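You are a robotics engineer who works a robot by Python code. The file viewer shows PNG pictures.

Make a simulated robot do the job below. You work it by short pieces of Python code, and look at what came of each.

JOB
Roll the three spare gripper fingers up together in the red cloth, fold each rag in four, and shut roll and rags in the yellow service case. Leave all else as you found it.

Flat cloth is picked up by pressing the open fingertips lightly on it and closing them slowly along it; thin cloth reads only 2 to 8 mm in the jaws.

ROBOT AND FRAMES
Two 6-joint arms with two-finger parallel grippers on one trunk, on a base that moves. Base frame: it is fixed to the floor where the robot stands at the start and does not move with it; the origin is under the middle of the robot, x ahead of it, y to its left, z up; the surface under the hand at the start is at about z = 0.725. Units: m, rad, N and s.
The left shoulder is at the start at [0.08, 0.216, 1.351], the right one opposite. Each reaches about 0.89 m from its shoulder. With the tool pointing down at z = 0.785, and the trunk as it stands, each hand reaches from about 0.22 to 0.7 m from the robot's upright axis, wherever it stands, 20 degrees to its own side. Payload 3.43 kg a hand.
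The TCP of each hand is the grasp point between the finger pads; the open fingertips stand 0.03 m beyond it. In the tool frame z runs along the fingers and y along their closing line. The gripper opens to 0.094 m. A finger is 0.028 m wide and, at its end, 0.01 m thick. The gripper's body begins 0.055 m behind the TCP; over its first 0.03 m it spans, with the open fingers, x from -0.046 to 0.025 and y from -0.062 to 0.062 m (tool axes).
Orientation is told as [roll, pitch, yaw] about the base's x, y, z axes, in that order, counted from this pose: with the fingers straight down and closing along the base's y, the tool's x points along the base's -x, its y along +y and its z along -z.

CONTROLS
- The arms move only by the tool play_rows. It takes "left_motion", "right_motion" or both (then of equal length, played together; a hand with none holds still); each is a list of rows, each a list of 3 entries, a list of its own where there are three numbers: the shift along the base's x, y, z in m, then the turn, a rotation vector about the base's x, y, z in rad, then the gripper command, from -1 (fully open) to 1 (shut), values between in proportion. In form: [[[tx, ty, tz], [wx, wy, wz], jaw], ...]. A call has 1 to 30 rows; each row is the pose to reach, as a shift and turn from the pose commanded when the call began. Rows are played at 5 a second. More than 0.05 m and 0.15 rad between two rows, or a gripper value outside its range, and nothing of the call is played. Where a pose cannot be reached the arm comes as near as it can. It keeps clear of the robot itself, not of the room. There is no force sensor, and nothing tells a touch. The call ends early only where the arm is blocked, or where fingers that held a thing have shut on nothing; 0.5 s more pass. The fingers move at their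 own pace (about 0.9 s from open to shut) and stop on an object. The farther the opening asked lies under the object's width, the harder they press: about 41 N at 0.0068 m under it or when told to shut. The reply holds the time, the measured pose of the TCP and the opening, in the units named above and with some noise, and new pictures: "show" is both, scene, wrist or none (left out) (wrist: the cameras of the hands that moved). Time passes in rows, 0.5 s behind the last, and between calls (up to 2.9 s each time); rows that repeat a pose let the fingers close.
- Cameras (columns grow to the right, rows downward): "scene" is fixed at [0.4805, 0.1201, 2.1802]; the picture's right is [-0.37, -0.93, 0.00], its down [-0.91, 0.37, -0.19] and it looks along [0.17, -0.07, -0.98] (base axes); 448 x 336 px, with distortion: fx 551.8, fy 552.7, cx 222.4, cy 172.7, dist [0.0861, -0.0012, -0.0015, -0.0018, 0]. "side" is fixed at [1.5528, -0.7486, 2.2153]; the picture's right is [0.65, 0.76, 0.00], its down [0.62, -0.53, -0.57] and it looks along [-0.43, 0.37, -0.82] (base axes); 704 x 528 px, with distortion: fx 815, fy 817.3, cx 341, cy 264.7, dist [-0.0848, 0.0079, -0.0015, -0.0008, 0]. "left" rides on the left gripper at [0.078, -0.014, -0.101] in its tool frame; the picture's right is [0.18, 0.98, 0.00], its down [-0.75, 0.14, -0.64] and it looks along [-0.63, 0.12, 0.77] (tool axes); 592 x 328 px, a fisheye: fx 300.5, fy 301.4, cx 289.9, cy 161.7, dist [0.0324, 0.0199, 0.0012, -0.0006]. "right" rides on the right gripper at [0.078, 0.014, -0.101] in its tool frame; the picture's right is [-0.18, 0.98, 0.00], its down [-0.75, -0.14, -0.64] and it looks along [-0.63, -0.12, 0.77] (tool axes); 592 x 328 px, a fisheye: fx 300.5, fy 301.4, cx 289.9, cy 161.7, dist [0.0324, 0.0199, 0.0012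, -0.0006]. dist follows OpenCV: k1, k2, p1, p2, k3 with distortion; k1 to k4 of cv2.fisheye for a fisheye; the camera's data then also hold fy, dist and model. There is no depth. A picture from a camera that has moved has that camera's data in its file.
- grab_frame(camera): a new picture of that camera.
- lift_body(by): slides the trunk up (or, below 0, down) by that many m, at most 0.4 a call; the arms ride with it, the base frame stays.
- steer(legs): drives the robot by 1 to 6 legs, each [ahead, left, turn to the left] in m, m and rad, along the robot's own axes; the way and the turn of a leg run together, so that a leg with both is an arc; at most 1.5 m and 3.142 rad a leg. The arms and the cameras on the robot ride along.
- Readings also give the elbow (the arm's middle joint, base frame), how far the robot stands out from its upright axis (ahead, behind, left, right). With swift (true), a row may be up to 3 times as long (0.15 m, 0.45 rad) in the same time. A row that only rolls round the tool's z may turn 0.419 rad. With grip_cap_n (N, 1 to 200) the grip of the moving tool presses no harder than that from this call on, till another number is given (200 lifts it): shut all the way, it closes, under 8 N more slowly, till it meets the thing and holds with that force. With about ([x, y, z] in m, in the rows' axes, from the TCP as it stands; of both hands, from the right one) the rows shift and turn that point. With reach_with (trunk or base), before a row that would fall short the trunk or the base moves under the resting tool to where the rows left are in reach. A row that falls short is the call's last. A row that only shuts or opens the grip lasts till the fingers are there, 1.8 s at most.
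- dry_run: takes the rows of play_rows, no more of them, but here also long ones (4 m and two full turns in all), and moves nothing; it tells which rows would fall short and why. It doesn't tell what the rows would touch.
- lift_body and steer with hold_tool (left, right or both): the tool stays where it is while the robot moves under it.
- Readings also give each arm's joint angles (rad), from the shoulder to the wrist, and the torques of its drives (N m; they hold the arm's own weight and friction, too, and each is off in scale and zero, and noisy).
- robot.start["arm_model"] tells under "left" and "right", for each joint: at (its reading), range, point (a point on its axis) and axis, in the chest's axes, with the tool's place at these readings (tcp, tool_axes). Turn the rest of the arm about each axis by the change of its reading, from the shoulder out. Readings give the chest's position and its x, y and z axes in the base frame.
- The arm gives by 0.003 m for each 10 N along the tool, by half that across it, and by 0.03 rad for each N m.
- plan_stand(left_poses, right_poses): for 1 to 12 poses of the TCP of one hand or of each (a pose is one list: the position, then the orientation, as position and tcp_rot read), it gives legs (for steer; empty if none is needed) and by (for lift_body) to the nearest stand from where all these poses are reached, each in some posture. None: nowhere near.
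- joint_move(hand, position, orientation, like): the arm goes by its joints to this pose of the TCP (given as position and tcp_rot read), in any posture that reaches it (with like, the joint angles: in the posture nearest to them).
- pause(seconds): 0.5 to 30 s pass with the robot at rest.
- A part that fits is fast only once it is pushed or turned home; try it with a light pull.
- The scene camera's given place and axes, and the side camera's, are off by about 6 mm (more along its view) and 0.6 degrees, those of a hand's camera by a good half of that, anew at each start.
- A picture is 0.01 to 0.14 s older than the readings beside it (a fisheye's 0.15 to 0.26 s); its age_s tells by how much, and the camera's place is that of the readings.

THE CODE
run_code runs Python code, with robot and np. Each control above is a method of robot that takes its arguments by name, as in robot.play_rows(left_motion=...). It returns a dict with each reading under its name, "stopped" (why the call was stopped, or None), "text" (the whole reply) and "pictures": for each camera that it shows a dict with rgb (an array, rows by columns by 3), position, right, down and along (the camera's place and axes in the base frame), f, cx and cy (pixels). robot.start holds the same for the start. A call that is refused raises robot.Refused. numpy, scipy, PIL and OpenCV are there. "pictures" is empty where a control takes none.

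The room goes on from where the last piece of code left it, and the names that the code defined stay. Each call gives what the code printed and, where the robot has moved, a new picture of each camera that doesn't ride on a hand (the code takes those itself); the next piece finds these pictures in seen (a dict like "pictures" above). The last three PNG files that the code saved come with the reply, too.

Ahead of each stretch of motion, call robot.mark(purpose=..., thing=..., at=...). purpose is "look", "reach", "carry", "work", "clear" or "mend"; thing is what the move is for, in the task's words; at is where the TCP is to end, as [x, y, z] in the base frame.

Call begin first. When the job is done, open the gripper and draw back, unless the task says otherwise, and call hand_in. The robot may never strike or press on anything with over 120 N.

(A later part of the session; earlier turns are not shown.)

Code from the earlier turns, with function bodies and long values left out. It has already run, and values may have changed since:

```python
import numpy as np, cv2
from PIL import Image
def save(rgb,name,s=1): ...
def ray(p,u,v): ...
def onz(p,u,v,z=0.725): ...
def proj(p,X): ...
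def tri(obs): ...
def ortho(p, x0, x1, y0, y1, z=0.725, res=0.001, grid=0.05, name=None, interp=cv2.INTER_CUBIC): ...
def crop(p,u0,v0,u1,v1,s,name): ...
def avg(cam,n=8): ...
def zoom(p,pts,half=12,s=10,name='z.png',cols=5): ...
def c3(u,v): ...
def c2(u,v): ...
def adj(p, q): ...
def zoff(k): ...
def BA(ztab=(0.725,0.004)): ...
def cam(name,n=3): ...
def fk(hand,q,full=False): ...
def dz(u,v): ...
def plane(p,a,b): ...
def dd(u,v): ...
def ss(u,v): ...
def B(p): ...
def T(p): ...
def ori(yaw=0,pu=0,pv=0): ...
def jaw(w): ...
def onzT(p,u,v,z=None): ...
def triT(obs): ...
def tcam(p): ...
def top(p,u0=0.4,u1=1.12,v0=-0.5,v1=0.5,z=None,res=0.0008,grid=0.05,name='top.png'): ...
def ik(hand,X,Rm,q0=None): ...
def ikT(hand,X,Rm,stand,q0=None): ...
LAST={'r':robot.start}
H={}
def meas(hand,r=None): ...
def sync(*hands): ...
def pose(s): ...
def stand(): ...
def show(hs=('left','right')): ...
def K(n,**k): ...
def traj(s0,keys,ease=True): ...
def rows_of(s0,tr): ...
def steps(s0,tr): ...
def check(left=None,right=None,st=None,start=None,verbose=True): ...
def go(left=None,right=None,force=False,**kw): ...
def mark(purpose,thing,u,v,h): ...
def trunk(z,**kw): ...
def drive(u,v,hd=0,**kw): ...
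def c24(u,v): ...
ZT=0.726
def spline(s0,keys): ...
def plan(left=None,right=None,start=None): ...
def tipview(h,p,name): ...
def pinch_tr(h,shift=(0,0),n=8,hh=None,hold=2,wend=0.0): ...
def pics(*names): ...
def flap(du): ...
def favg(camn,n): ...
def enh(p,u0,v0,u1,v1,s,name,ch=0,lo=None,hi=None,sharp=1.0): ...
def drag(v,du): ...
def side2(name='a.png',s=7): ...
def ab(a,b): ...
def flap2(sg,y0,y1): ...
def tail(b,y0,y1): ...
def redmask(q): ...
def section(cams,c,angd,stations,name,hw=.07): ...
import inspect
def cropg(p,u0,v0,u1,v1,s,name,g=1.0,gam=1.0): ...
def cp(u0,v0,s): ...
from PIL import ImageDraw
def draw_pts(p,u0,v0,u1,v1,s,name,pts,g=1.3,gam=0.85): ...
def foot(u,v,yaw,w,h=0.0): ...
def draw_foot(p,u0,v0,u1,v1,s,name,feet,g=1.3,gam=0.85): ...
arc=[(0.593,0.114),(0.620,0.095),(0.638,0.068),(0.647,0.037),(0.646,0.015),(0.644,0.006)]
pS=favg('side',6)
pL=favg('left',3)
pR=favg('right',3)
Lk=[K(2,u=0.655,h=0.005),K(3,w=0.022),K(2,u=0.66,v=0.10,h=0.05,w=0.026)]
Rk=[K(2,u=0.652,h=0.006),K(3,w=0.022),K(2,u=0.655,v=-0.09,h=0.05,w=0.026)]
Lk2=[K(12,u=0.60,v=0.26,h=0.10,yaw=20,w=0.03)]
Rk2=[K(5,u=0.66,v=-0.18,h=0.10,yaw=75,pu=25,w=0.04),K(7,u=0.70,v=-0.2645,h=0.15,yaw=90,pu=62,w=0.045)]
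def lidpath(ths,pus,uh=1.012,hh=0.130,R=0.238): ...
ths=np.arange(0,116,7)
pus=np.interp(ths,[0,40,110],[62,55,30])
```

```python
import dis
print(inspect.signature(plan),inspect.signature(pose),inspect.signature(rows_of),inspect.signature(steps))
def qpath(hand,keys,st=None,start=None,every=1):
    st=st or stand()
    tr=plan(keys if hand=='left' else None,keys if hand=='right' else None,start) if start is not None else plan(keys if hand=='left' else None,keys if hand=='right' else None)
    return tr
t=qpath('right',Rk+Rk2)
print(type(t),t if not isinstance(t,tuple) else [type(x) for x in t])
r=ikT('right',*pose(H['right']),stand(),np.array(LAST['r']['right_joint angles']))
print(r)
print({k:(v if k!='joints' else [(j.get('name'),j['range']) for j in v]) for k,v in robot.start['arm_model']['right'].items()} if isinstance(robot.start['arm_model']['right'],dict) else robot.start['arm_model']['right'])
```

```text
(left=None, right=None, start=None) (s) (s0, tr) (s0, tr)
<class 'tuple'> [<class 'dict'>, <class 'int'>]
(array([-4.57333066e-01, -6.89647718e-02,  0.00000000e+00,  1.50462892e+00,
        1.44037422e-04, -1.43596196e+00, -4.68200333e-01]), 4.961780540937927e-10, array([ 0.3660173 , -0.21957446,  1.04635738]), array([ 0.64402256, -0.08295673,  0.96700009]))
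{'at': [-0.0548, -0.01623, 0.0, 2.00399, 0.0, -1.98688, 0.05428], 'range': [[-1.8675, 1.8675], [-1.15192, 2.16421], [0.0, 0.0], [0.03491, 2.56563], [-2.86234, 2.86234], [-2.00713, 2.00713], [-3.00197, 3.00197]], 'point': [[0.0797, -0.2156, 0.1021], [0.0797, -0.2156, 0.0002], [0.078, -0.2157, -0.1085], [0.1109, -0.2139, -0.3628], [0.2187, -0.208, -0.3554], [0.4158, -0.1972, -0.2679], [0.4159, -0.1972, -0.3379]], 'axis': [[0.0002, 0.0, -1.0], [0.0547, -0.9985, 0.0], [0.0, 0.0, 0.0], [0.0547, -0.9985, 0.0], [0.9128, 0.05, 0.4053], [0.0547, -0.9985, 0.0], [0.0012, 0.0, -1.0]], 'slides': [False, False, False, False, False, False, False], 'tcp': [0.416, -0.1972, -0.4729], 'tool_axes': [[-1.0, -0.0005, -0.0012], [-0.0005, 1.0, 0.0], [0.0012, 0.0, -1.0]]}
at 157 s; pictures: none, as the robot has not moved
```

```python
def qof(hand,states,st,q0=None,verbose=True):
    q=np.array(LAST['r'][hand+'_joint angles']) if q0 is None else q0
    out=[]
    for s in states:
        q,e,el,wr=ikT(hand,*pose(np.array(s,float)),st,q)
        out.append((q.copy(),e,el,wr))
        if verbose: print(np.round(s[:6],3),'q',np.round(q[[0,1,3,4,5,6]],2),'e%.3f'%e,'el',np.round(el,2),'wr',np.round(wr,2))
    return out
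st0=stand()
for z in(1.41,1.30,1.24):
    print('trunk',z);st=(st0[0],st0[1],st0[2],z)
    S=[[0.66,-0.18,0.10,75,25,0,0],[0.70,-0.2645,0.13,90,45,0,0],[0.774,-0.2645,0.13,90,60,0,0],[0.83,-0.2645,0.283,90,55,0,0],[1.0,-0.2645,0.368,90,40,0,0],[1.09,-0.2645,0.355,90,32,0,0],
       [0.8,-0.2,0.25,90,20,0,0],[0.575,0.02,0.06,90,0,0,0],[0.575,0.02,0.0,90,0,0,0],[0.65,-0.1,0.2,90,15,0,0],[0.86,-0.2645,0.21,90,20,0,0],[0.88,-0.2645,0.06,90,15,0,0],[0.96,-0.2645,0.01,90,25,0,0]]
    qof('right',S,st)
```

```text
trunk 1.41
[ 0.66 -0.18  0.1  75.   25.    0.  ] q [-0.22 -0.4   2.02 -0.1  -1.19 -1.08] e0.000 el [ 0.25 -0.25  1.06] wr [ 0.56 -0.18  1.04]
[ 0.7   -0.264  0.13  90.    45.     0.   ] q [ 0.22 -0.48  2.01  0.22 -0.77 -1.89] e0.000 el [ 0.23 -0.2   1.07] wr [ 0.53 -0.26  1.02]
[ 0.774 -0.264  0.13  90.    60.     0.   ] q [ 0.18 -0.35  1.77  0.4  -0.41 -2.03] e0.000 el [ 0.27 -0.21  1.06] wr [ 0.57 -0.26  0.97]
[ 0.83  -0.264  0.283 90.    55.     0.   ] q [ 0.14 -0.16  2.15  0.13 -1.04 -1.72] e0.000 el [ 0.34 -0.22  1.05] wr [ 0.64 -0.26  1.14]
[ 1.    -0.264  0.368 90.    40.     0.   ] q [ 0.08  0.53  1.66  0.05 -1.5  -1.64] e0.000 el [ 0.57 -0.24  1.12] wr [ 0.85 -0.26  1.27]
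[ 1.09  -0.264  0.355 90.    32.     0.   ] q [ 0.06  0.87  1.06  0.04 -1.37 -1.63] e0.000 el [ 0.66 -0.24  1.2 ] wr [ 0.97 -0.26  1.28]
[ 0.8  -0.2   0.25 90.   20.    0.  ] q [-0.07  0.12  2.03 -0.02 -1.8  -1.51] e0.000 el [ 0.43 -0.22  1.05] wr [ 0.72 -0.2   1.2 ]
[5.75e-01 2.00e-02 6.00e-02 9.00e+01 0.00e+00 0.00e+00] q [-0.84 -0.07  1.68  0.   -1.61 -0.73] e0.000 el [ 0.36 -0.22  1.05] wr [0.57 0.02 1.02]
[5.75e-01 2.00e-02 0.00e+00 9.00e+01 0.00e+00 0.00e+00] q [-0.84 -0.04  1.46  0.   -1.42 -0.73] e0.000 el [ 0.37 -0.21  1.05] wr [0.57 0.02 0.96]
[ 0.65 -0.1   0.2  90.   15.    0.  ] q [-0.49 -0.2   2.22 -0.13 -1.79 -1.12] e0.000 el [ 0.32 -0.24  1.05] wr [ 0.59 -0.1   1.15]
[ 0.86  -0.264  0.21  90.    20.     0.   ] q [ 0.09  0.23  1.74  0.03 -1.63 -1.66] e0.000 el [ 0.47 -0.24  1.07] wr [ 0.78 -0.26  1.16]
[ 8.80e-01 -2.64e-01  6.00e-02  9.00e+01  1.50e+01  0.00e+00] q [ 0.08  0.33  1.15  0.02 -1.22 -1.66] e0.000 el [ 0.51 -0.24  1.08] wr [ 0.82 -0.26  1.01]
[ 9.60e-01 -2.64e-01  1.00e-02  9.00e+01  2.50e+01  0.00e+00] q [ 0.08  0.73  0.22  0.07 -0.51 -1.7 ] e0.001 el [ 0.62 -0.25  1.16] wr [ 0.86 -0.26  0.95]
trunk 1.3
[ 0.66 -0.18  0.1  75.   25.    0.  ] q [-0.22 -0.37  2.34 -0.09 -1.55 -1.11] e0.000 el [ 0.26 -0.25  0.95] wr [ 0.56 -0.18  1.04]
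[ 0.7   -0.264  0.13  90.    45.     0.   ] q [ 0.22 -0.47  2.35  0.17 -1.11 -1.8 ] e0.000 el [ 0.23 -0.2   0.96] wr [ 0.53 -0.26  1.02]
[ 0.774 -0.264  0.13  90.    60.     0.   ] q [ 0.18 -0.38  2.14  0.24 -0.73 -1.84] e0.000 el [ 0.26 -0.21  0.95] wr [ 0.57 -0.26  0.97]
[ 0.83  -0.264  0.283 90.    55.     0.   ] q [ 0.14  0.01  2.38  0.12 -1.43 -1.67] e0.000 el [ 0.4  -0.23  0.94] wr [ 0.64 -0.26  1.14]
[ 1.    -0.264  0.368 90.    40.     0.   ] q [ 0.08  0.72  1.74  0.05 -1.76 -1.62] e0.000 el [ 0.62 -0.25  1.05] wr [ 0.85 -0.26  1.27]
[ 1.09  -0.264  0.355 90.    32.     0.   ] q [ 0.06  1.    1.15  0.03 -1.59 -1.62] e0.000 el [ 0.68 -0.25  1.14] wr [ 0.97 -0.26  1.28]
[ 0.8  -0.2   0.25 90.   20.    0.  ] q [-0.07  0.23  2.22 -0.03 -2.01 -1.52] e0.023 el [ 0.48 -0.22  0.96] wr [ 0.71 -0.2   1.18]
[5.75e-01 2.00e-02 6.00e-02 9.00e+01 0.00e+00 0.00e+00] q [-0.84 -0.05  2.    0.   -1.95 -0.73] e0.000 el [ 0.37 -0.21  0.94] wr [0.57 0.02 1.02]
[5.75e-01 2.00e-02 0.00e+00 9.00e+01 0.00e+00 0.00e+00] q [-0.84 -0.07  1.84  0.   -1.77 -0.73] e0.000 el [ 0.36 -0.22  0.94] wr [0.57 0.02 0.96]
[ 0.65 -0.1   0.2  90.   15.    0.  ] q [-0.49 -0.12  2.47 -0.14 -2.01 -1.17] e0.025 el [ 0.35 -0.23  0.94] wr [ 0.57 -0.11  1.13]
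[ 0.86  -0.264  0.21  90.    20.     0.   ] q [ 0.09  0.36  1.93  0.03 -1.95 -1.65] e0.000 el [ 0.52 -0.24  0.97] wr [ 0.78 -0.26  1.16]
[ 8.80e-01 -2.64e-01  6.00e-02  9.00e+01  1.50e+01  0.00e+00] q [ 0.08  0.32  1.51  0.02 -1.57 -1.65] e0.000 el [ 0.5  -0.24  0.97] wr [ 0.82 -0.26  1.01]
[ 9.60e-01 -2.64e-01  1.00e-02  9.00e+01  2.50e+01  0.00e+00] q [ 0.08  0.45  1.11  0.04 -1.13 -1.66] e0.000 el [ 0.54 -0.24  0.99] wr [ 0.86 -0.26  0.95]
trunk 1.24
[ 0.66 -0.18  0.1  75.   25.    0.  ] q [-0.22 -0.29  2.49 -0.09 -1.77 -1.13] e0.000 el [ 0.29 -0.24  0.88] wr [ 0.56 -0.18  1.04]
[ 0.7   -0.264  0.13  90.    45.     0.   ] q [ 0.22 -0.41  2.51  0.16 -1.33 -1.76] e0.000 el [ 0.25 -0.2   0.89] wr [ 0.53 -0.26  1.02]
[ 0.774 -0.264  0.13  90.    60.     0.   ] q [ 0.18 -0.35  2.31  0.2  -0.93 -1.78] e0.000 el [ 0.27 -0.21  0.89] wr [ 0.57 -0.26  0.97]
[ 0.83  -0.264  0.283 90.    55.     0.   ] q [ 0.14  0.16  2.46  0.11 -1.66 -1.64] e0.000 el [ 0.45 -0.24  0.89] wr [ 0.64 -0.26  1.14]
[ 1.    -0.264  0.368 90.    40.     0.   ] q [ 0.08  0.84  1.74  0.05 -1.88 -1.62] e0.000 el [ 0.65 -0.25  1.03] wr [ 0.85 -0.26  1.27]
[ 1.09  -0.264  0.355 90.    32.     0.   ] q [ 0.06  1.11  1.14  0.03 -1.69 -1.62] e0.000 el [ 0.69 -0.25  1.11] wr [ 0.97 -0.26  1.28]
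[ 0.8  -0.2   0.25 90.   20.    0.  ] q [-0.07  0.27  2.3  -0.03 -2.01 -1.52] e0.053 el [ 0.49 -0.22  0.9 ] wr [ 0.69 -0.2   1.15]
[5.75e-01 2.00e-02 6.00e-02 9.00e+01 0.00e+00 0.00e+00] q [-0.84 -0.05  2.16  0.   -2.01 -0.73] e0.024 el [ 0.37 -0.21  0.88] wr [0.56 0.01 1.01]
[5.75e-01 2.00e-02 0.00e+00 9.00e+01 0.00e+00 0.00e+00] q [-0.84 -0.05  2.    0.   -1.95 -0.73] e0.000 el [ 0.37 -0.21  0.88] wr [0.57 0.02 0.96]
[ 0.65 -0.1   0.2  90.   15.    0.  ] q [-0.5  -0.09  2.57 -0.17 -2.01 -1.19] e0.058 el [ 0.36 -0.22  0.88] wr [ 0.56 -0.12  1.1 ]
[ 0.86  -0.264  0.21  90.    20.     0.   ] q [ 0.09  0.42  2.01  0.04 -2.01 -1.64] e0.019 el [ 0.54 -0.24  0.92] wr [ 0.77 -0.26  1.14]
[ 8.80e-01 -2.64e-01  6.00e-02  9.00e+01  1.50e+01  0.00e+00] q [ 0.08  0.36  1.64  0.02 -1.74 -1.65] e0.000 el [ 0.52 -0.24  0.91] wr [ 0.82 -0.26  1.01]
[ 9.60e-01 -2.64e-01  1.00e-02  9.00e+01  2.50e+01  0.00e+00] q [ 0.08  0.44  1.31  0.03 -1.32 -1.65] e0.000 el [ 0.54 -0.24  0.93] wr [ 0.86 -0.26  0.95]
at 157 s; pictures: none, as the robot has not moved
```

```python
mark('mend','tail of the red cloth',0.652,-0.083,0.006)
Lk=[K(2,u=0.655,h=0.005),K(3,w=0.022)]
Rk=[K(2,u=0.652,h=0.006),K(3,w=0.022)]
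go(Lk,Rk)
Lk2=[K(2,u=0.66,v=0.10,h=0.05,w=0.026),K(10,u=0.60,v=0.27,h=0.10,yaw=20,w=0.03)]
Rk2=[K(2,u=0.655,v=-0.09,h=0.05,yaw=58,w=0.026),K(4,u=0.675,v=-0.19,h=0.11,yaw=76,pu=22,w=0.04),K(6,u=0.725,v=-0.2645,h=0.14,yaw=90,pu=56,w=0.045)]
print(check(Lk2,Rk2))
mark('reach','lid of the yellow service case',0.725,-0.2645,0.14)
go(Lk2,Rk2)
pS=favg('side',6);pR=favg('right',4);pC=favg('scene',6)
cropg(pS,235,160,365,260,10,'a.png',1.5,1.0)
cropg(pC,205,170,335,250,10,'b.png',1.25,0.85)
cropg(pR,0,0,592,328,2.4,'c.png',1.2,0.85)
```

```text
left meas [0.6545, 0.0916, 0.0053, -9.9, -0.1, 0.3, 0.022] err mm [-0.5 -0.4  0.3] tq [-0.19, 6.95, -0.08, 6.69, -0.02, 0.01, 0.01]
right meas [0.6518, -0.0828, 0.0057, 53.1, 0.1, -0.1, 0.0217] err mm [-0.2  0.2 -0.3] tq [-0.05, 5.88, 0.6, 6.83, -0.18, -0.08, -0.08]
t 158.4 stand [ 0.276 -0.009 -0.027  1.41 ] stopped None
left rows 13 step 0.022 0.067 unreach [] 0.0 elbowq 1.58..2.00 wristq -1.71 roll 0.09..0.18 elbow zmin 1.05 vmax 0.21
right rows 13 step 0.032 0.140 unreach [] 0.0 elbowq 1.56..2.05 wristq -1.60 roll -2.03..-0.52 elbow zmin 1.05 vmax -0.20
True
left meas [0.5993, 0.2702, 0.1007, 19.9, -0.1, -0.1, 0.029] err mm [-0.7  0.2  0.7] tq [0.04, 3.24, -0.07, 7.23, -0.08, 0.06, -0.01]
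right meas [0.7248, -0.2648, 0.1404, 90.3, 56.2, -0.0, 0.0447] err mm [-0.2 -0.3  0.4] tq [-0.29, -0.42, 0.84, 7.51, -0.04, 0.95, -0.09]
t 161.5 stand [ 0.276 -0.009 -0.027  1.41 ] stopped None
at 161 s; pictures: scene, side, a.png, b.png, c.png
```

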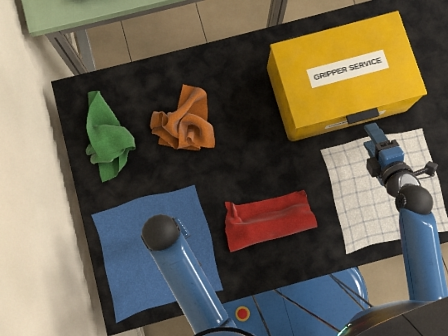

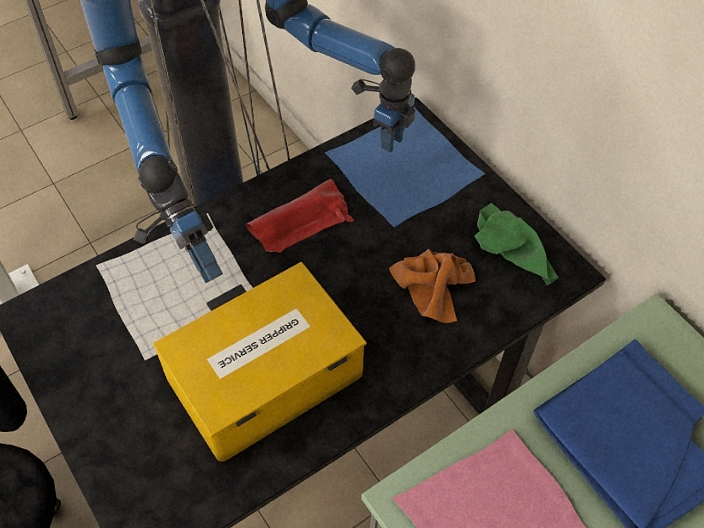

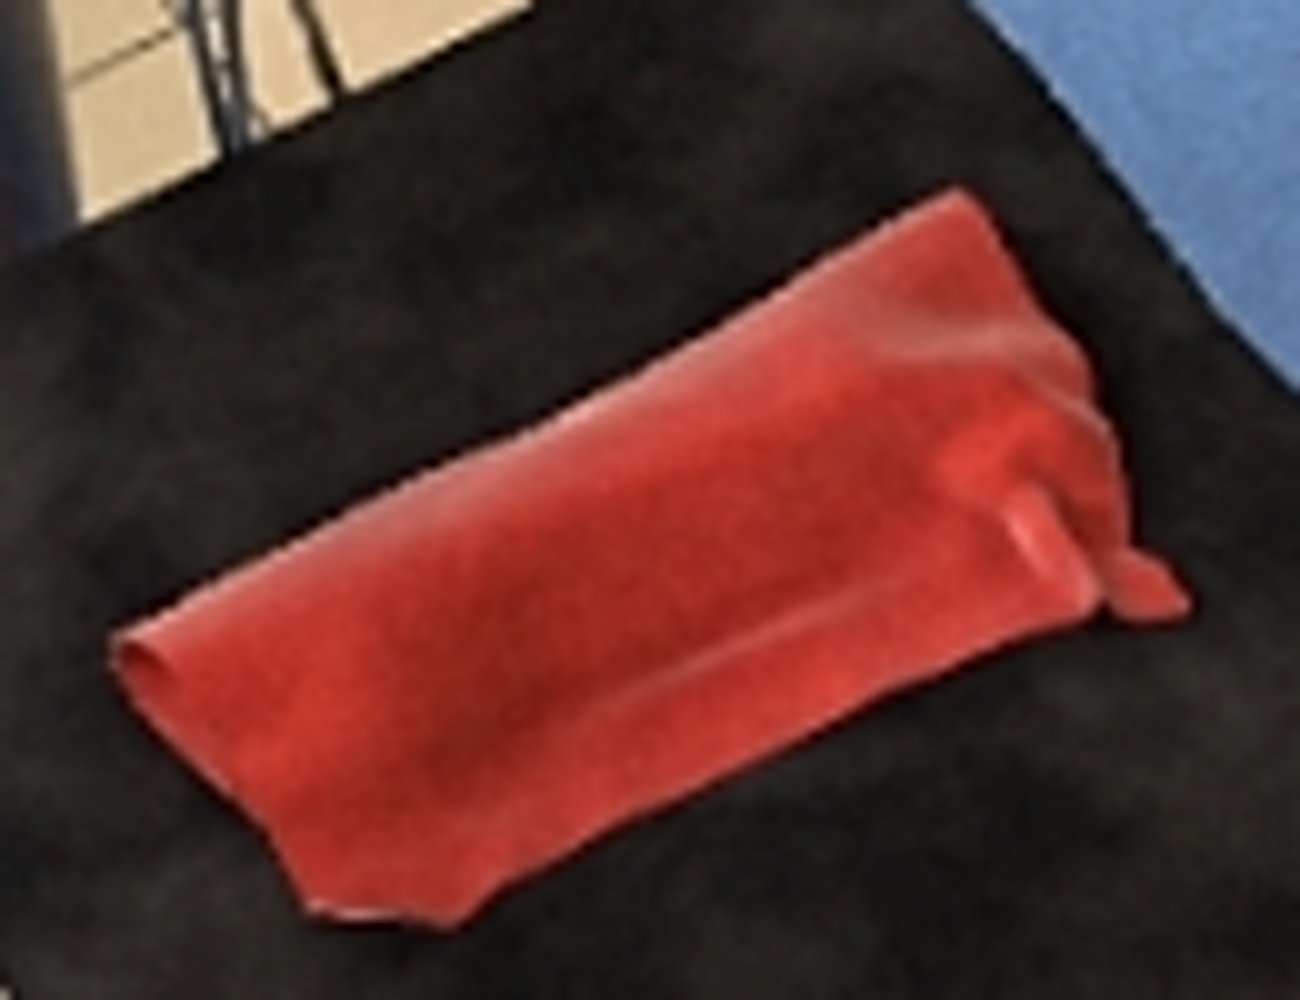

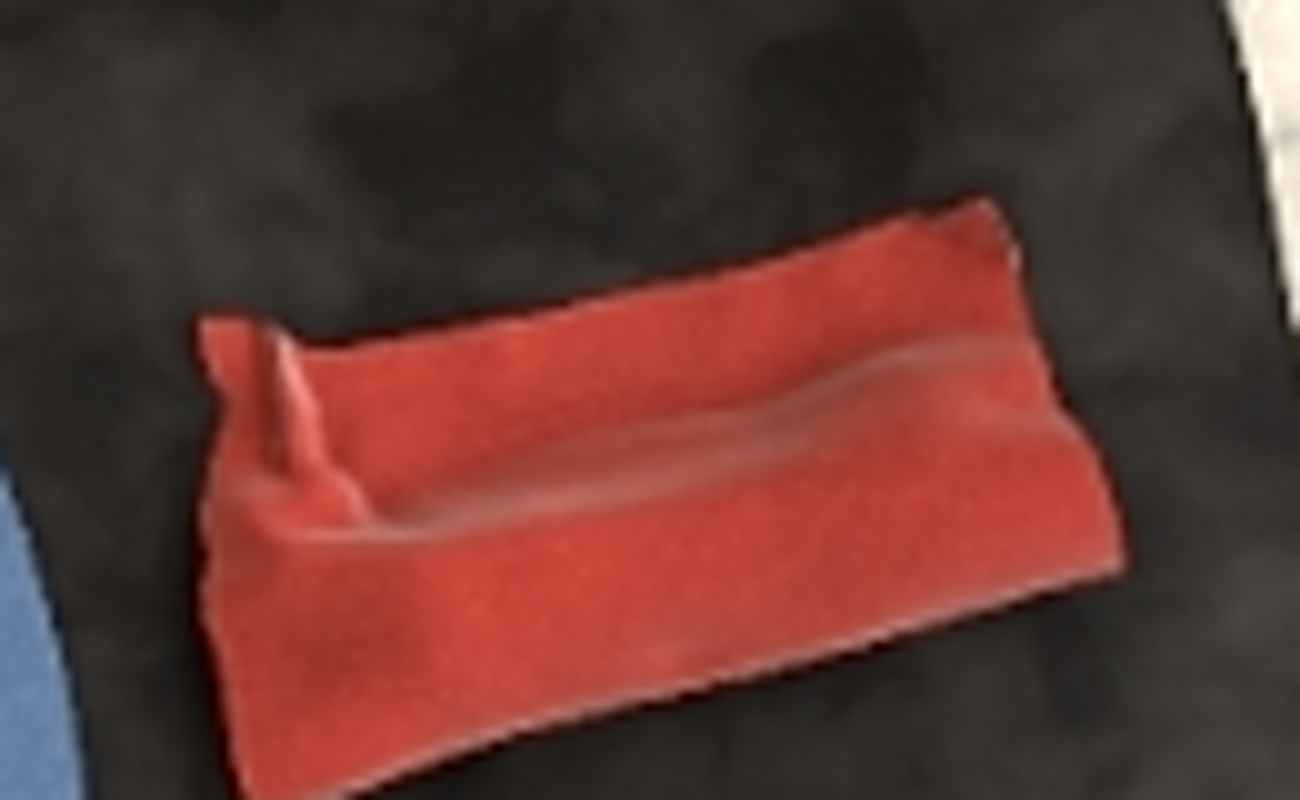

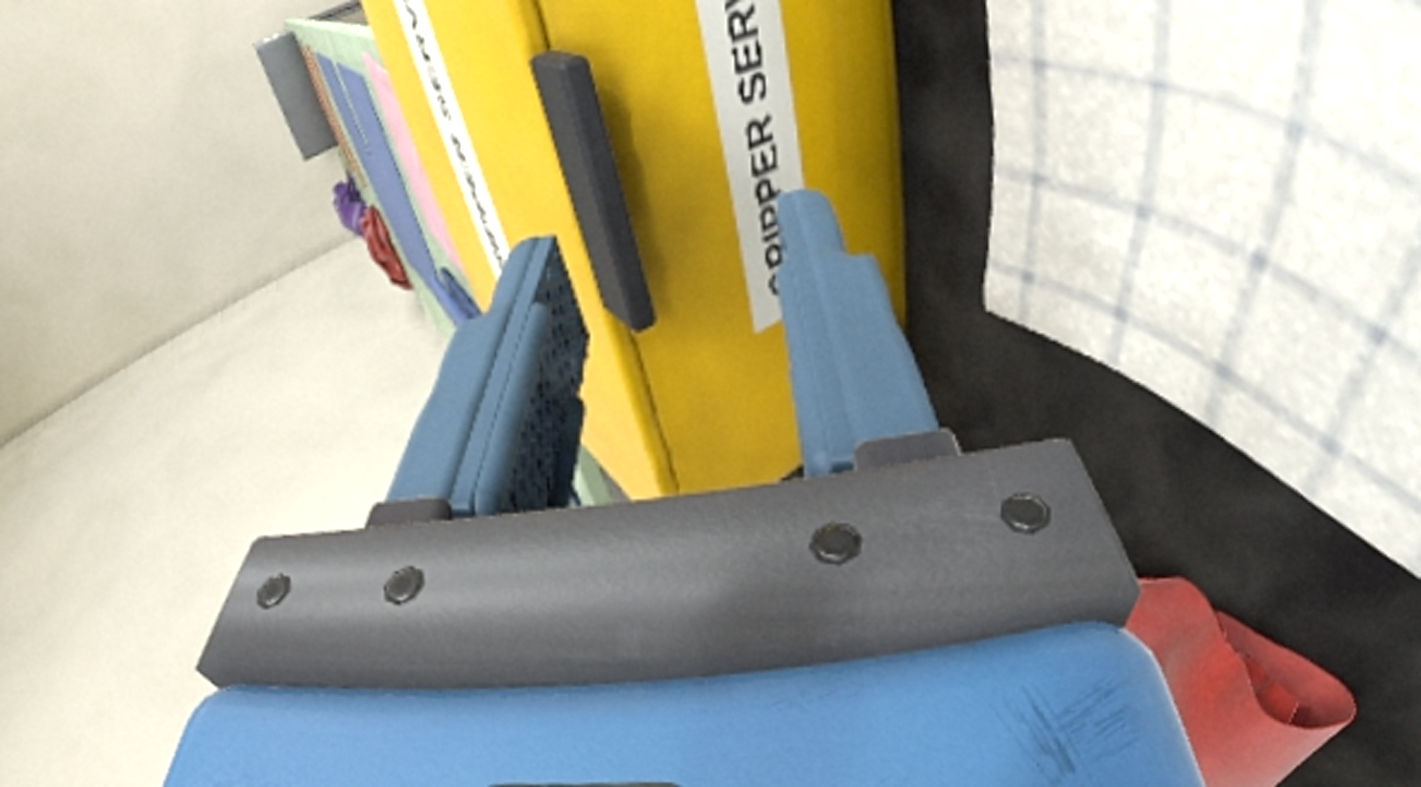

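```python
def draw_lines(p,u0,v0,u1,v1,s,name,lines,g=1.3,gam=0.85):
    cropg(p,u0,v0,u1,v1,s,name,g,gam)
    im=Image.open(name);d=ImageDraw.Draw(im)
    for L,col in lines:
        L=np.array(L,float);P=[]
        for a,b in zip(L[:-1],L[1:]):
            for t in np.linspace(0,1,10): P.append(a+(b-a)*t)
        q=[np.array(proj(p,B(np.array([X[0],X[1],X[2]+ZT])))).ravel() for X in P];q=[((a[0]-u0+.5)*s-.5,(a[1]-v0+.5)*s-.5) for a in q]
        d.line(q,fill=col,width=1)
    im.save(name)
def box(u0,u1,v0,v1,h0,h1,col):
    r=lambda h:[(u0,v0,h),(u1,v0,h),(u1,v1,h),(u0,v1,h),(u0,v0,h)]
    return [(r(h0),col),(r(h1),col)]+[([(u,v,h0),(u,v,h1)],col) for u in(u0,u1) for v in(v0,v1)]
M=box(0.759,0.780,-0.304,-0.225,0.128,0.137,'cyan')+box(0.780,1.010,-0.433,-0.096,0.133,0.138,'red')+[([(0.785,-0.43,0),(0.785,-0.1,0)],'lime')]
draw_lines(pR,190,0,400,210,6,'a.png',M,1.2,0.6)
cropg(pR,205,10,295,150,9,'b.png',1.3,0.6)
draw_lines(pS,140,250,380,470,5.5,'c.png',M,1.2,0.85)
```

```text
at 161 s; pictures: a.png, b.png, c.png
```

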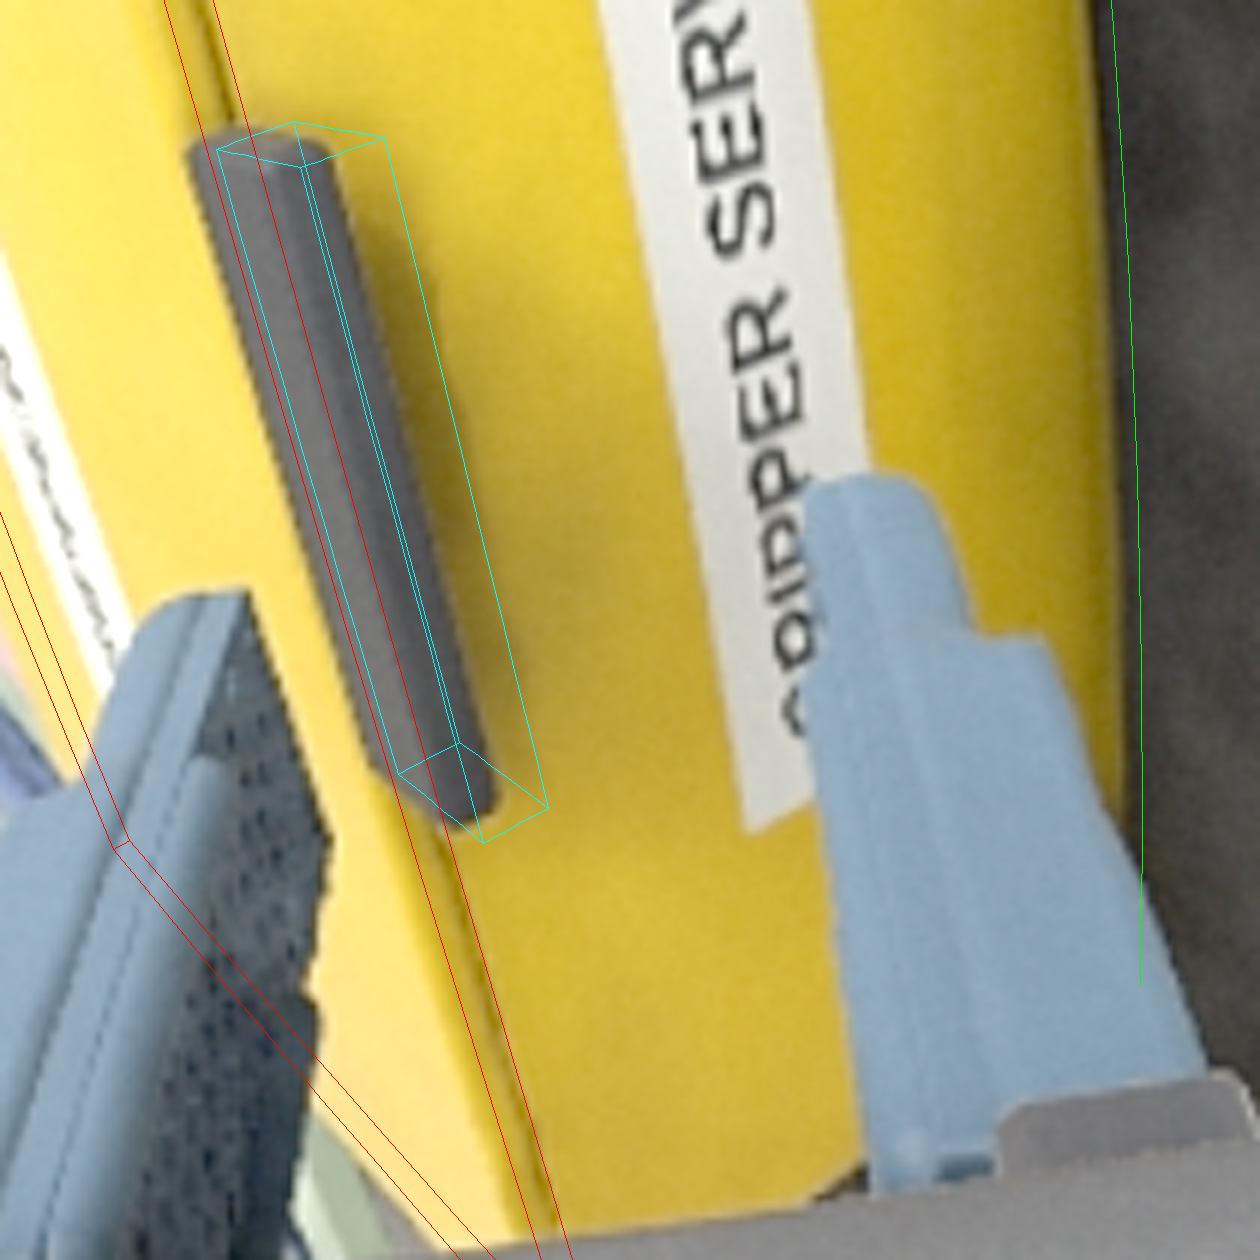

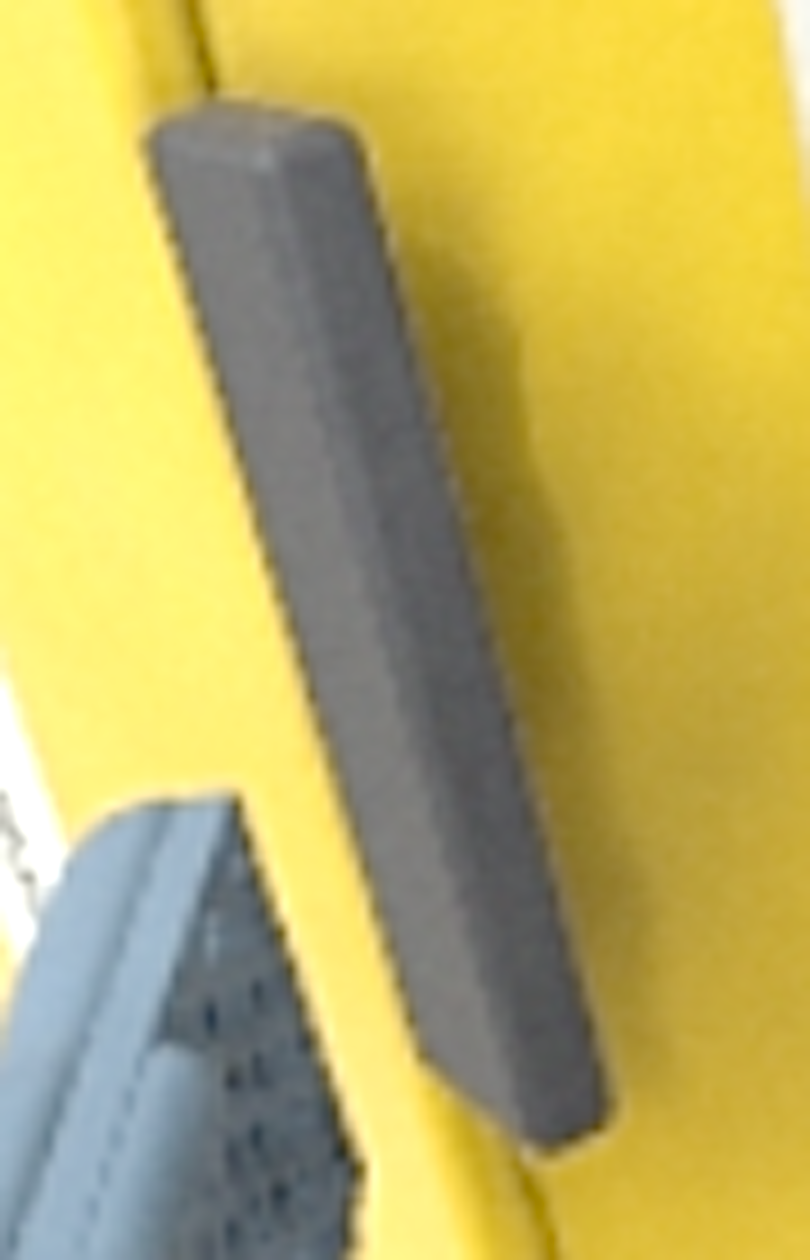

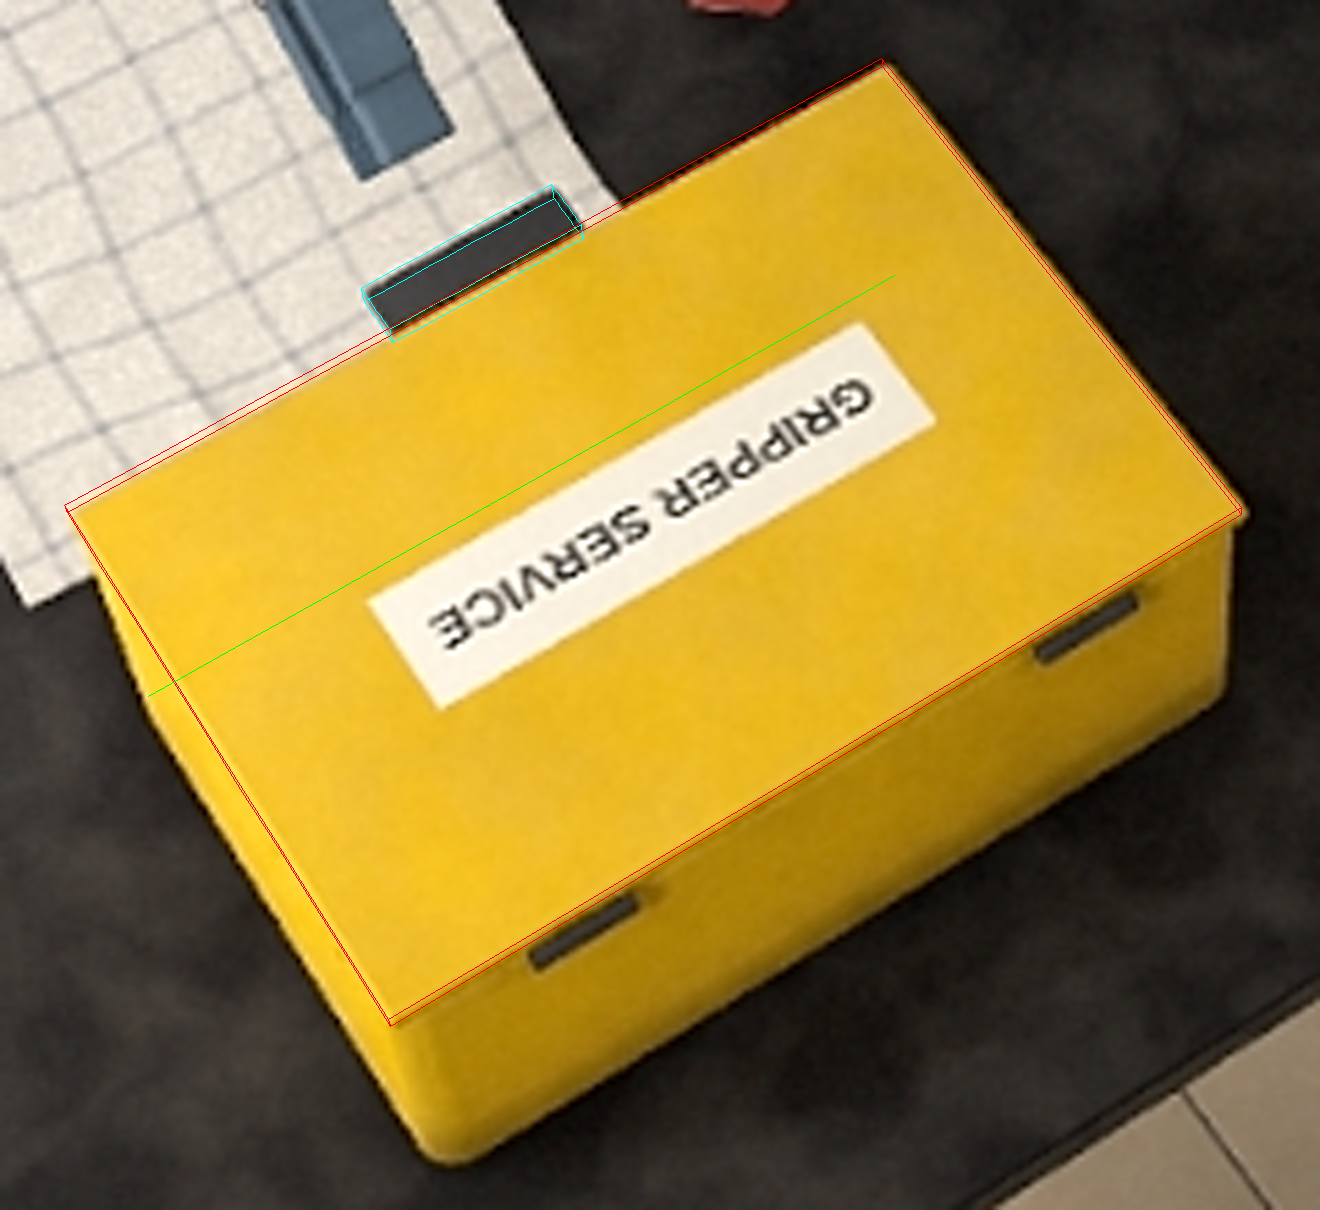

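```python
HG=np.array([1.011,0.134]);RT=0.249
def lidstate(th,pu,rl,w,gap=0.0,HG_=None):
    hg=HG if HG_ is None else HG_
    t=np.radians(th);er=np.array([-np.cos(t),np.sin(t)]);en=np.array([np.sin(t),np.cos(t)])
    al=np.radians(90-th-pu)
    nl=-0.002-max(0,(RT-rl)*np.tan(al))-gap
    P=hg+er*rl+en*nl
    c=P+w/2*np.array([np.cos(np.radians(pu)),np.sin(np.radians(pu))])
    return dict(u=c[0],h=c[1],pu=pu,w=w,v=-0.2645,yaw=90)
s0=lidstate(0,58,0.235,0.042,gap=0.005);print(s0)
mark('work','lid of the yellow service case',s0['u'],-0.2645,0.17)
Rk=[K(4,**s0),K(2,**lidstate(0,58,0.235,0.042)),K(3,**lidstate(3,58,0.235,0.042)),K(3,**lidstate(8,58,0.234,0.04))]
print(check(None,Rk))
go(None,Rk)
pS=favg('side',3);pR=favg('right',3)
M=[([(0.785,-0.43,0),(0.785,-0.1,0)],'lime')]
draw_lines(pR,100,0,500,260,3.4,'a.png',M,1.1,0.7)
```

```text
{'u': np.float64(0.7871283045488973), 'h': np.float64(0.13606083909255437), 'pu': 58, 'w': 0.042, 'v': -0.2645, 'yaw': 90}
Traceback (most recent call last):
  File "code78", line 11, in <module>
    mark('work','lid of the yellow service case',s0['u'],-0.2645,0.17)
    ~~~~^^^^^^^^^^^^^^^^^^^^^^^^^^^^^^^^^^^^^^^^^^^^^^^^^^^^^^^^^^^^^^
AttributeError: 'float' object has no attribute 'T'
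at 161 s; pictures: none, as the robot has not moved
```

```python
import types
def gnames(code):
    s=set(i.argval for i in dis.get_instructions(code) if i.opname=='LOAD_GLOBAL')
    for c_ in code.co_consts:
        if isinstance(c_,types.CodeType): s|=gnames(c_)
    return s
used={}
for n_,f_ in list(globals().items()):
    if isinstance(f_,types.FunctionType) and f_.__globals__ is globals():
        for g_ in gnames(f_.__code__):
            if g_ in globals() and not callable(globals()[g_]) and not isinstance(globals()[g_],types.ModuleType): used.setdefault(g_,[]).append(n_)
for k_,v_ in used.items(): print(k_,type(globals()[k_]).__name__,v_, repr(globals()[k_])[:80].replace('\n',' '))
dis.dis(B);dis.dis(T)
```

```text
robot Robot ['avg', 'go', 'mark', 'trunk', 'drive', 'favg'] <__main__.Robot object at 0x7f542cfbc980>
KN list ['BA'] [('D', {'position': array([ 1.5528, -0.7486,  2.2153]), 'right': array([0.6516, 
OBS list ['BA'] [('red_nl', 'S', {'position': array([0.4805, 0.1201, 2.1802]), 'right': array([-
CN dict ['cam', 'favg'] {'scene': 'S', 'side': 'D', 'left': 'L', 'right': 'R'}
Q dict ['cam', 'favg'] {'S': array([-0.0020948 , -0.00257574,  0.00508304,  0.00888308, -0.00293047,   
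AM dict ['fk', 'ik'] {'left': {'at': [-0.02164, 0.18466, 0.0, 1.81375, 0.0, -1.99875, 0.02129], 'rang
RT float ['B', 'T', 'meas', 'lidstate'] 0.249
R_DOWN ndarray ['ori', 'meas'] array([[-1.,  0.,  0.],        [ 0.,  1.,  0.],        [ 0.,  0., -1.]])
ZT float ['onzT', 'top', 'meas', 'pose', 'mark', 'section', 'foot', 'draw_lines'] 0.726
LAST dict ['meas', 'stand', 'show', 'check', 'go', 'trunk', 'drive', 'qof'] {'r': {'stopped': None, 'text': "t: 161.5\nleft_position: [0.6254, 0.2029, 0.856
H dict ['meas', 'sync', 'show', 'plan', 'check', 'go', 'pinch_tr'] {'left': array([ 0.6 ,  0.27,  0.1 , 20.  ,  0.  ,  0.  ,  0.03]), 'right': arra
KEY dict ['traj', 'spline'] {'u': 0, 'v': 1, 'h': 2, 'yaw': 3, 'pu': 4, 'pv': 5, 'w': 6}
Bv ndarray ['ab'] array([0.19936793, 0.9799247 ])
Av ndarray ['ab'] array([ 0.9799247 , -0.19936793])
Fc ndarray ['ab'] array([0.6665, 0.011 ])
HG ndarray ['lidstate'] array([1.011, 0.134])
  4           RESUME                   0
              LOAD_GLOBAL              0 (np)
              LOAD_ATTR                3 (asarray + NULL|self)
              LOAD_FAST                0 (p)
              LOAD_GLOBAL              4 (float)
              CALL                     2
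              LOAD_GLOBAL              6 (RT)
              LOAD_ATTR                8 (T)
              BINARY_OP                4 (@)
              RETURN_VALUE
  5           RESUME                   0
              LOAD_GLOBAL              0 (np)
              LOAD_ATTR                3 (asarray + NULL|self)
              LOAD_FAST                0 (p)
              LOAD_GLOBAL              4 (float)
              CALL                     2
              LOAD_GLOBAL              6 (RT)
              BINARY_OP                4 (@)
              RETURN_VALUE
at 161 s; pictures: none, as the robot has not moved
```

```python
a_=np.radians(-6.3);RT=np.array([[np.cos(a_),-np.sin(a_),0],[np.sin(a_),np.cos(a_),0],[0,0,1]])
show()
RTAB=0.249
def lidstate(th,pu,rl,w,gap=0.0,HG_=None):
    hg=HG if HG_ is None else HG_
    t=np.radians(th);er=np.array([-np.cos(t),np.sin(t)]);en=np.array([np.sin(t),np.cos(t)])
    al=np.radians(90-th-pu)
    nl=-0.002-max(0,(RTAB-rl)*np.tan(al))-gap
    P=hg+er*rl+en*nl
    c=P+w/2*np.array([np.cos(np.radians(pu)),np.sin(np.radians(pu))])
    return dict(u=c[0],h=c[1],pu=pu,w=w,v=-0.2645,yaw=90)
assert abs(meas('right')[0]-0.7248)<0.0003 and abs(meas('right')[1]+0.2648)<0.0003
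s0=lidstate(0,58,0.235,0.042,gap=0.005)
mark('work','lid of the yellow service case',s0['u'],-0.2645,0.17)
Rk=[K(4,**s0),K(2,**lidstate(0,58,0.235,0.042)),K(3,**lidstate(3,58,0.235,0.042)),K(3,**lidstate(8,58,0.234,0.04))]
print(check(None,Rk))
go(None,Rk)
pS=favg('side',3);pR=favg('right',3)
M=[([(0.785,-0.43,0),(0.785,-0.1,0)],'lime')]
draw_lines(pR,100,0,500,260,3.4,'a.png',M,1.1,0.7)
```

```text
left meas [0.5993, 0.2702, 0.1007, 19.9, -0.1, -0.1, 0.029] err mm [-0.7  0.2  0.7] tq [0.04, 3.24, -0.07, 7.23, -0.08, 0.06, -0.01]
right meas [0.7248, -0.2648, 0.1404, 90.3, 56.2, -0.0, 0.0447] err mm [-0.2 -0.3  0.4] tq [-0.29, -0.42, 0.84, 7.51, -0.04, 0.95, -0.09]
t 161.5 stand [ 0.276 -0.009 -0.027  1.41 ] stopped None
right rows 12 step 0.021 0.012 unreach [] 0.0 elbowq 1.79..1.92 wristq -0.60 roll -2.00..-1.87 elbow zmin 1.05 vmax -0.20
True
right meas [0.7886, -0.2643, 0.1752, 90.2, 58.0, 0.1, 0.0395] err mm [-0.1  0.2  0.3] tq [0.06, 2.2, 0.68, 7.69, -0.02, 1.0, -0.12]
t 164.8 stand [ 0.275 -0.009 -0.021  1.41 ] stopped None
at 165 s; pictures: scene, side, a.png
```

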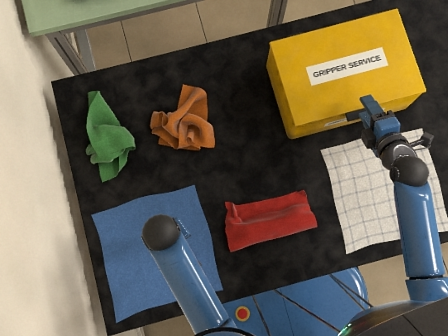

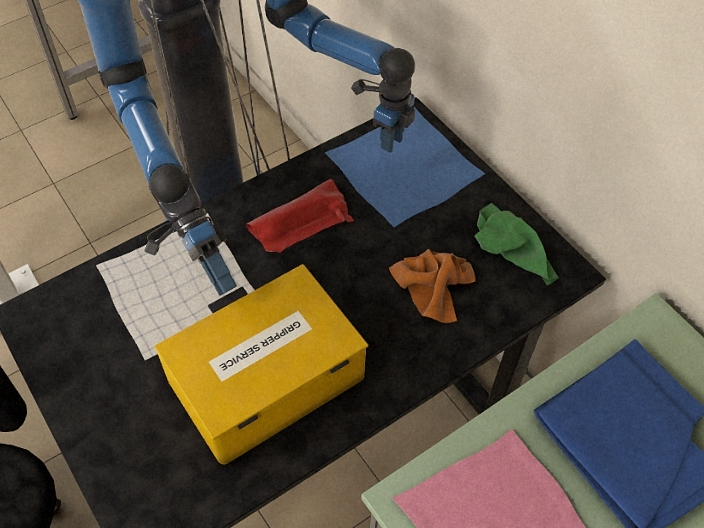

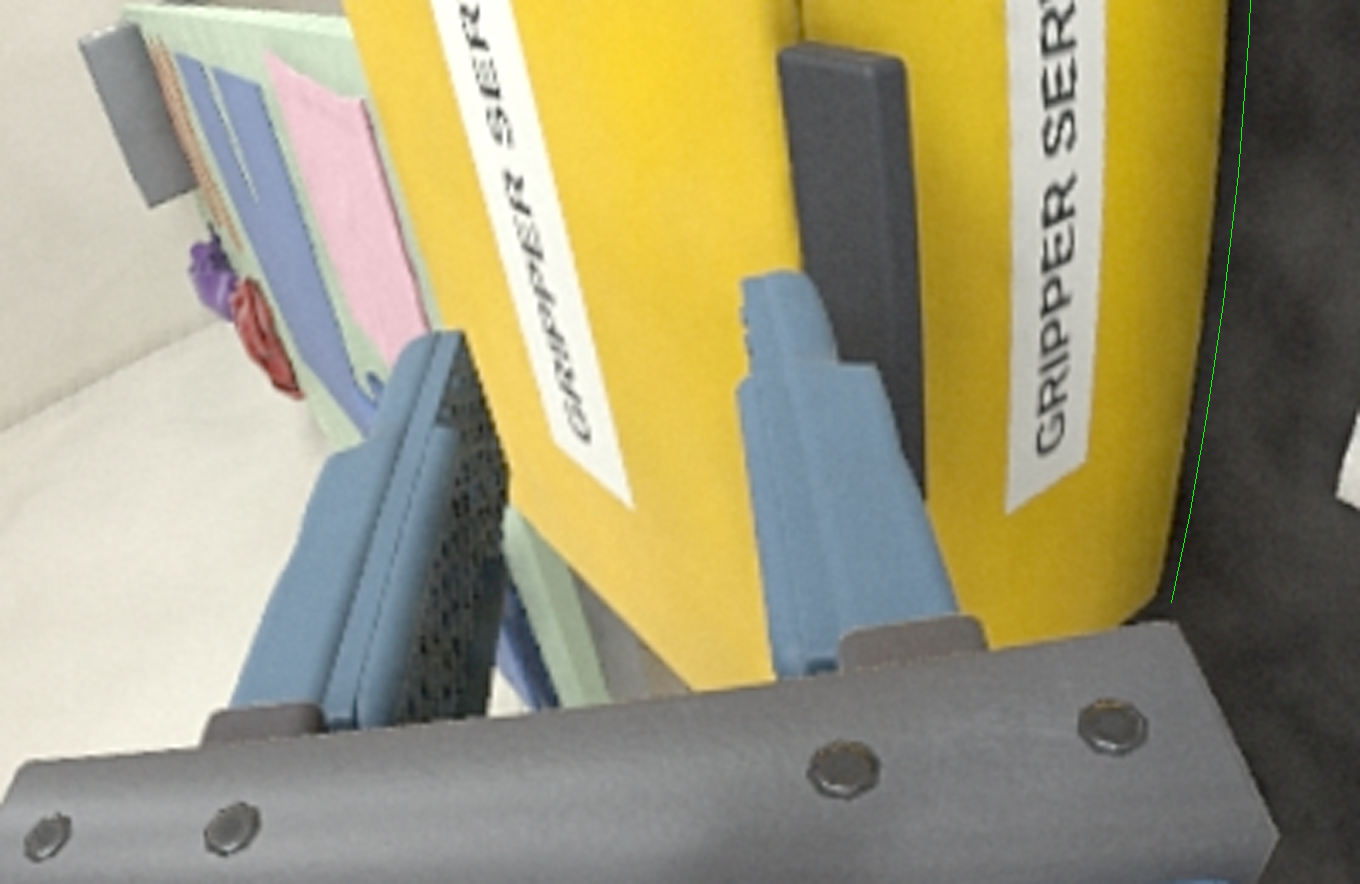

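```python
pS=favg('side',10);pC=favg('scene',10);pR=favg('right',6)
M=box(0.759,0.780,-0.304,-0.225,0.132,0.140,'cyan')+box(0.780,1.010,-0.433,-0.096,0.134,0.140,'red')+[([(0.785,-0.43,0),(0.785,-0.1,0)],'lime')]
draw_lines(pS,140,250,380,470,5.5,'a.png',M,1.2,0.85)
draw_lines(pC,255,0,440,150,7.5,'b.png',M,1.2,0.85)
draw_lines(pR,200,0,500,220,4.5,'c.png',M,1.1,0.7)
```

```text
at 165 s; pictures: a.png, b.png, c.png
```

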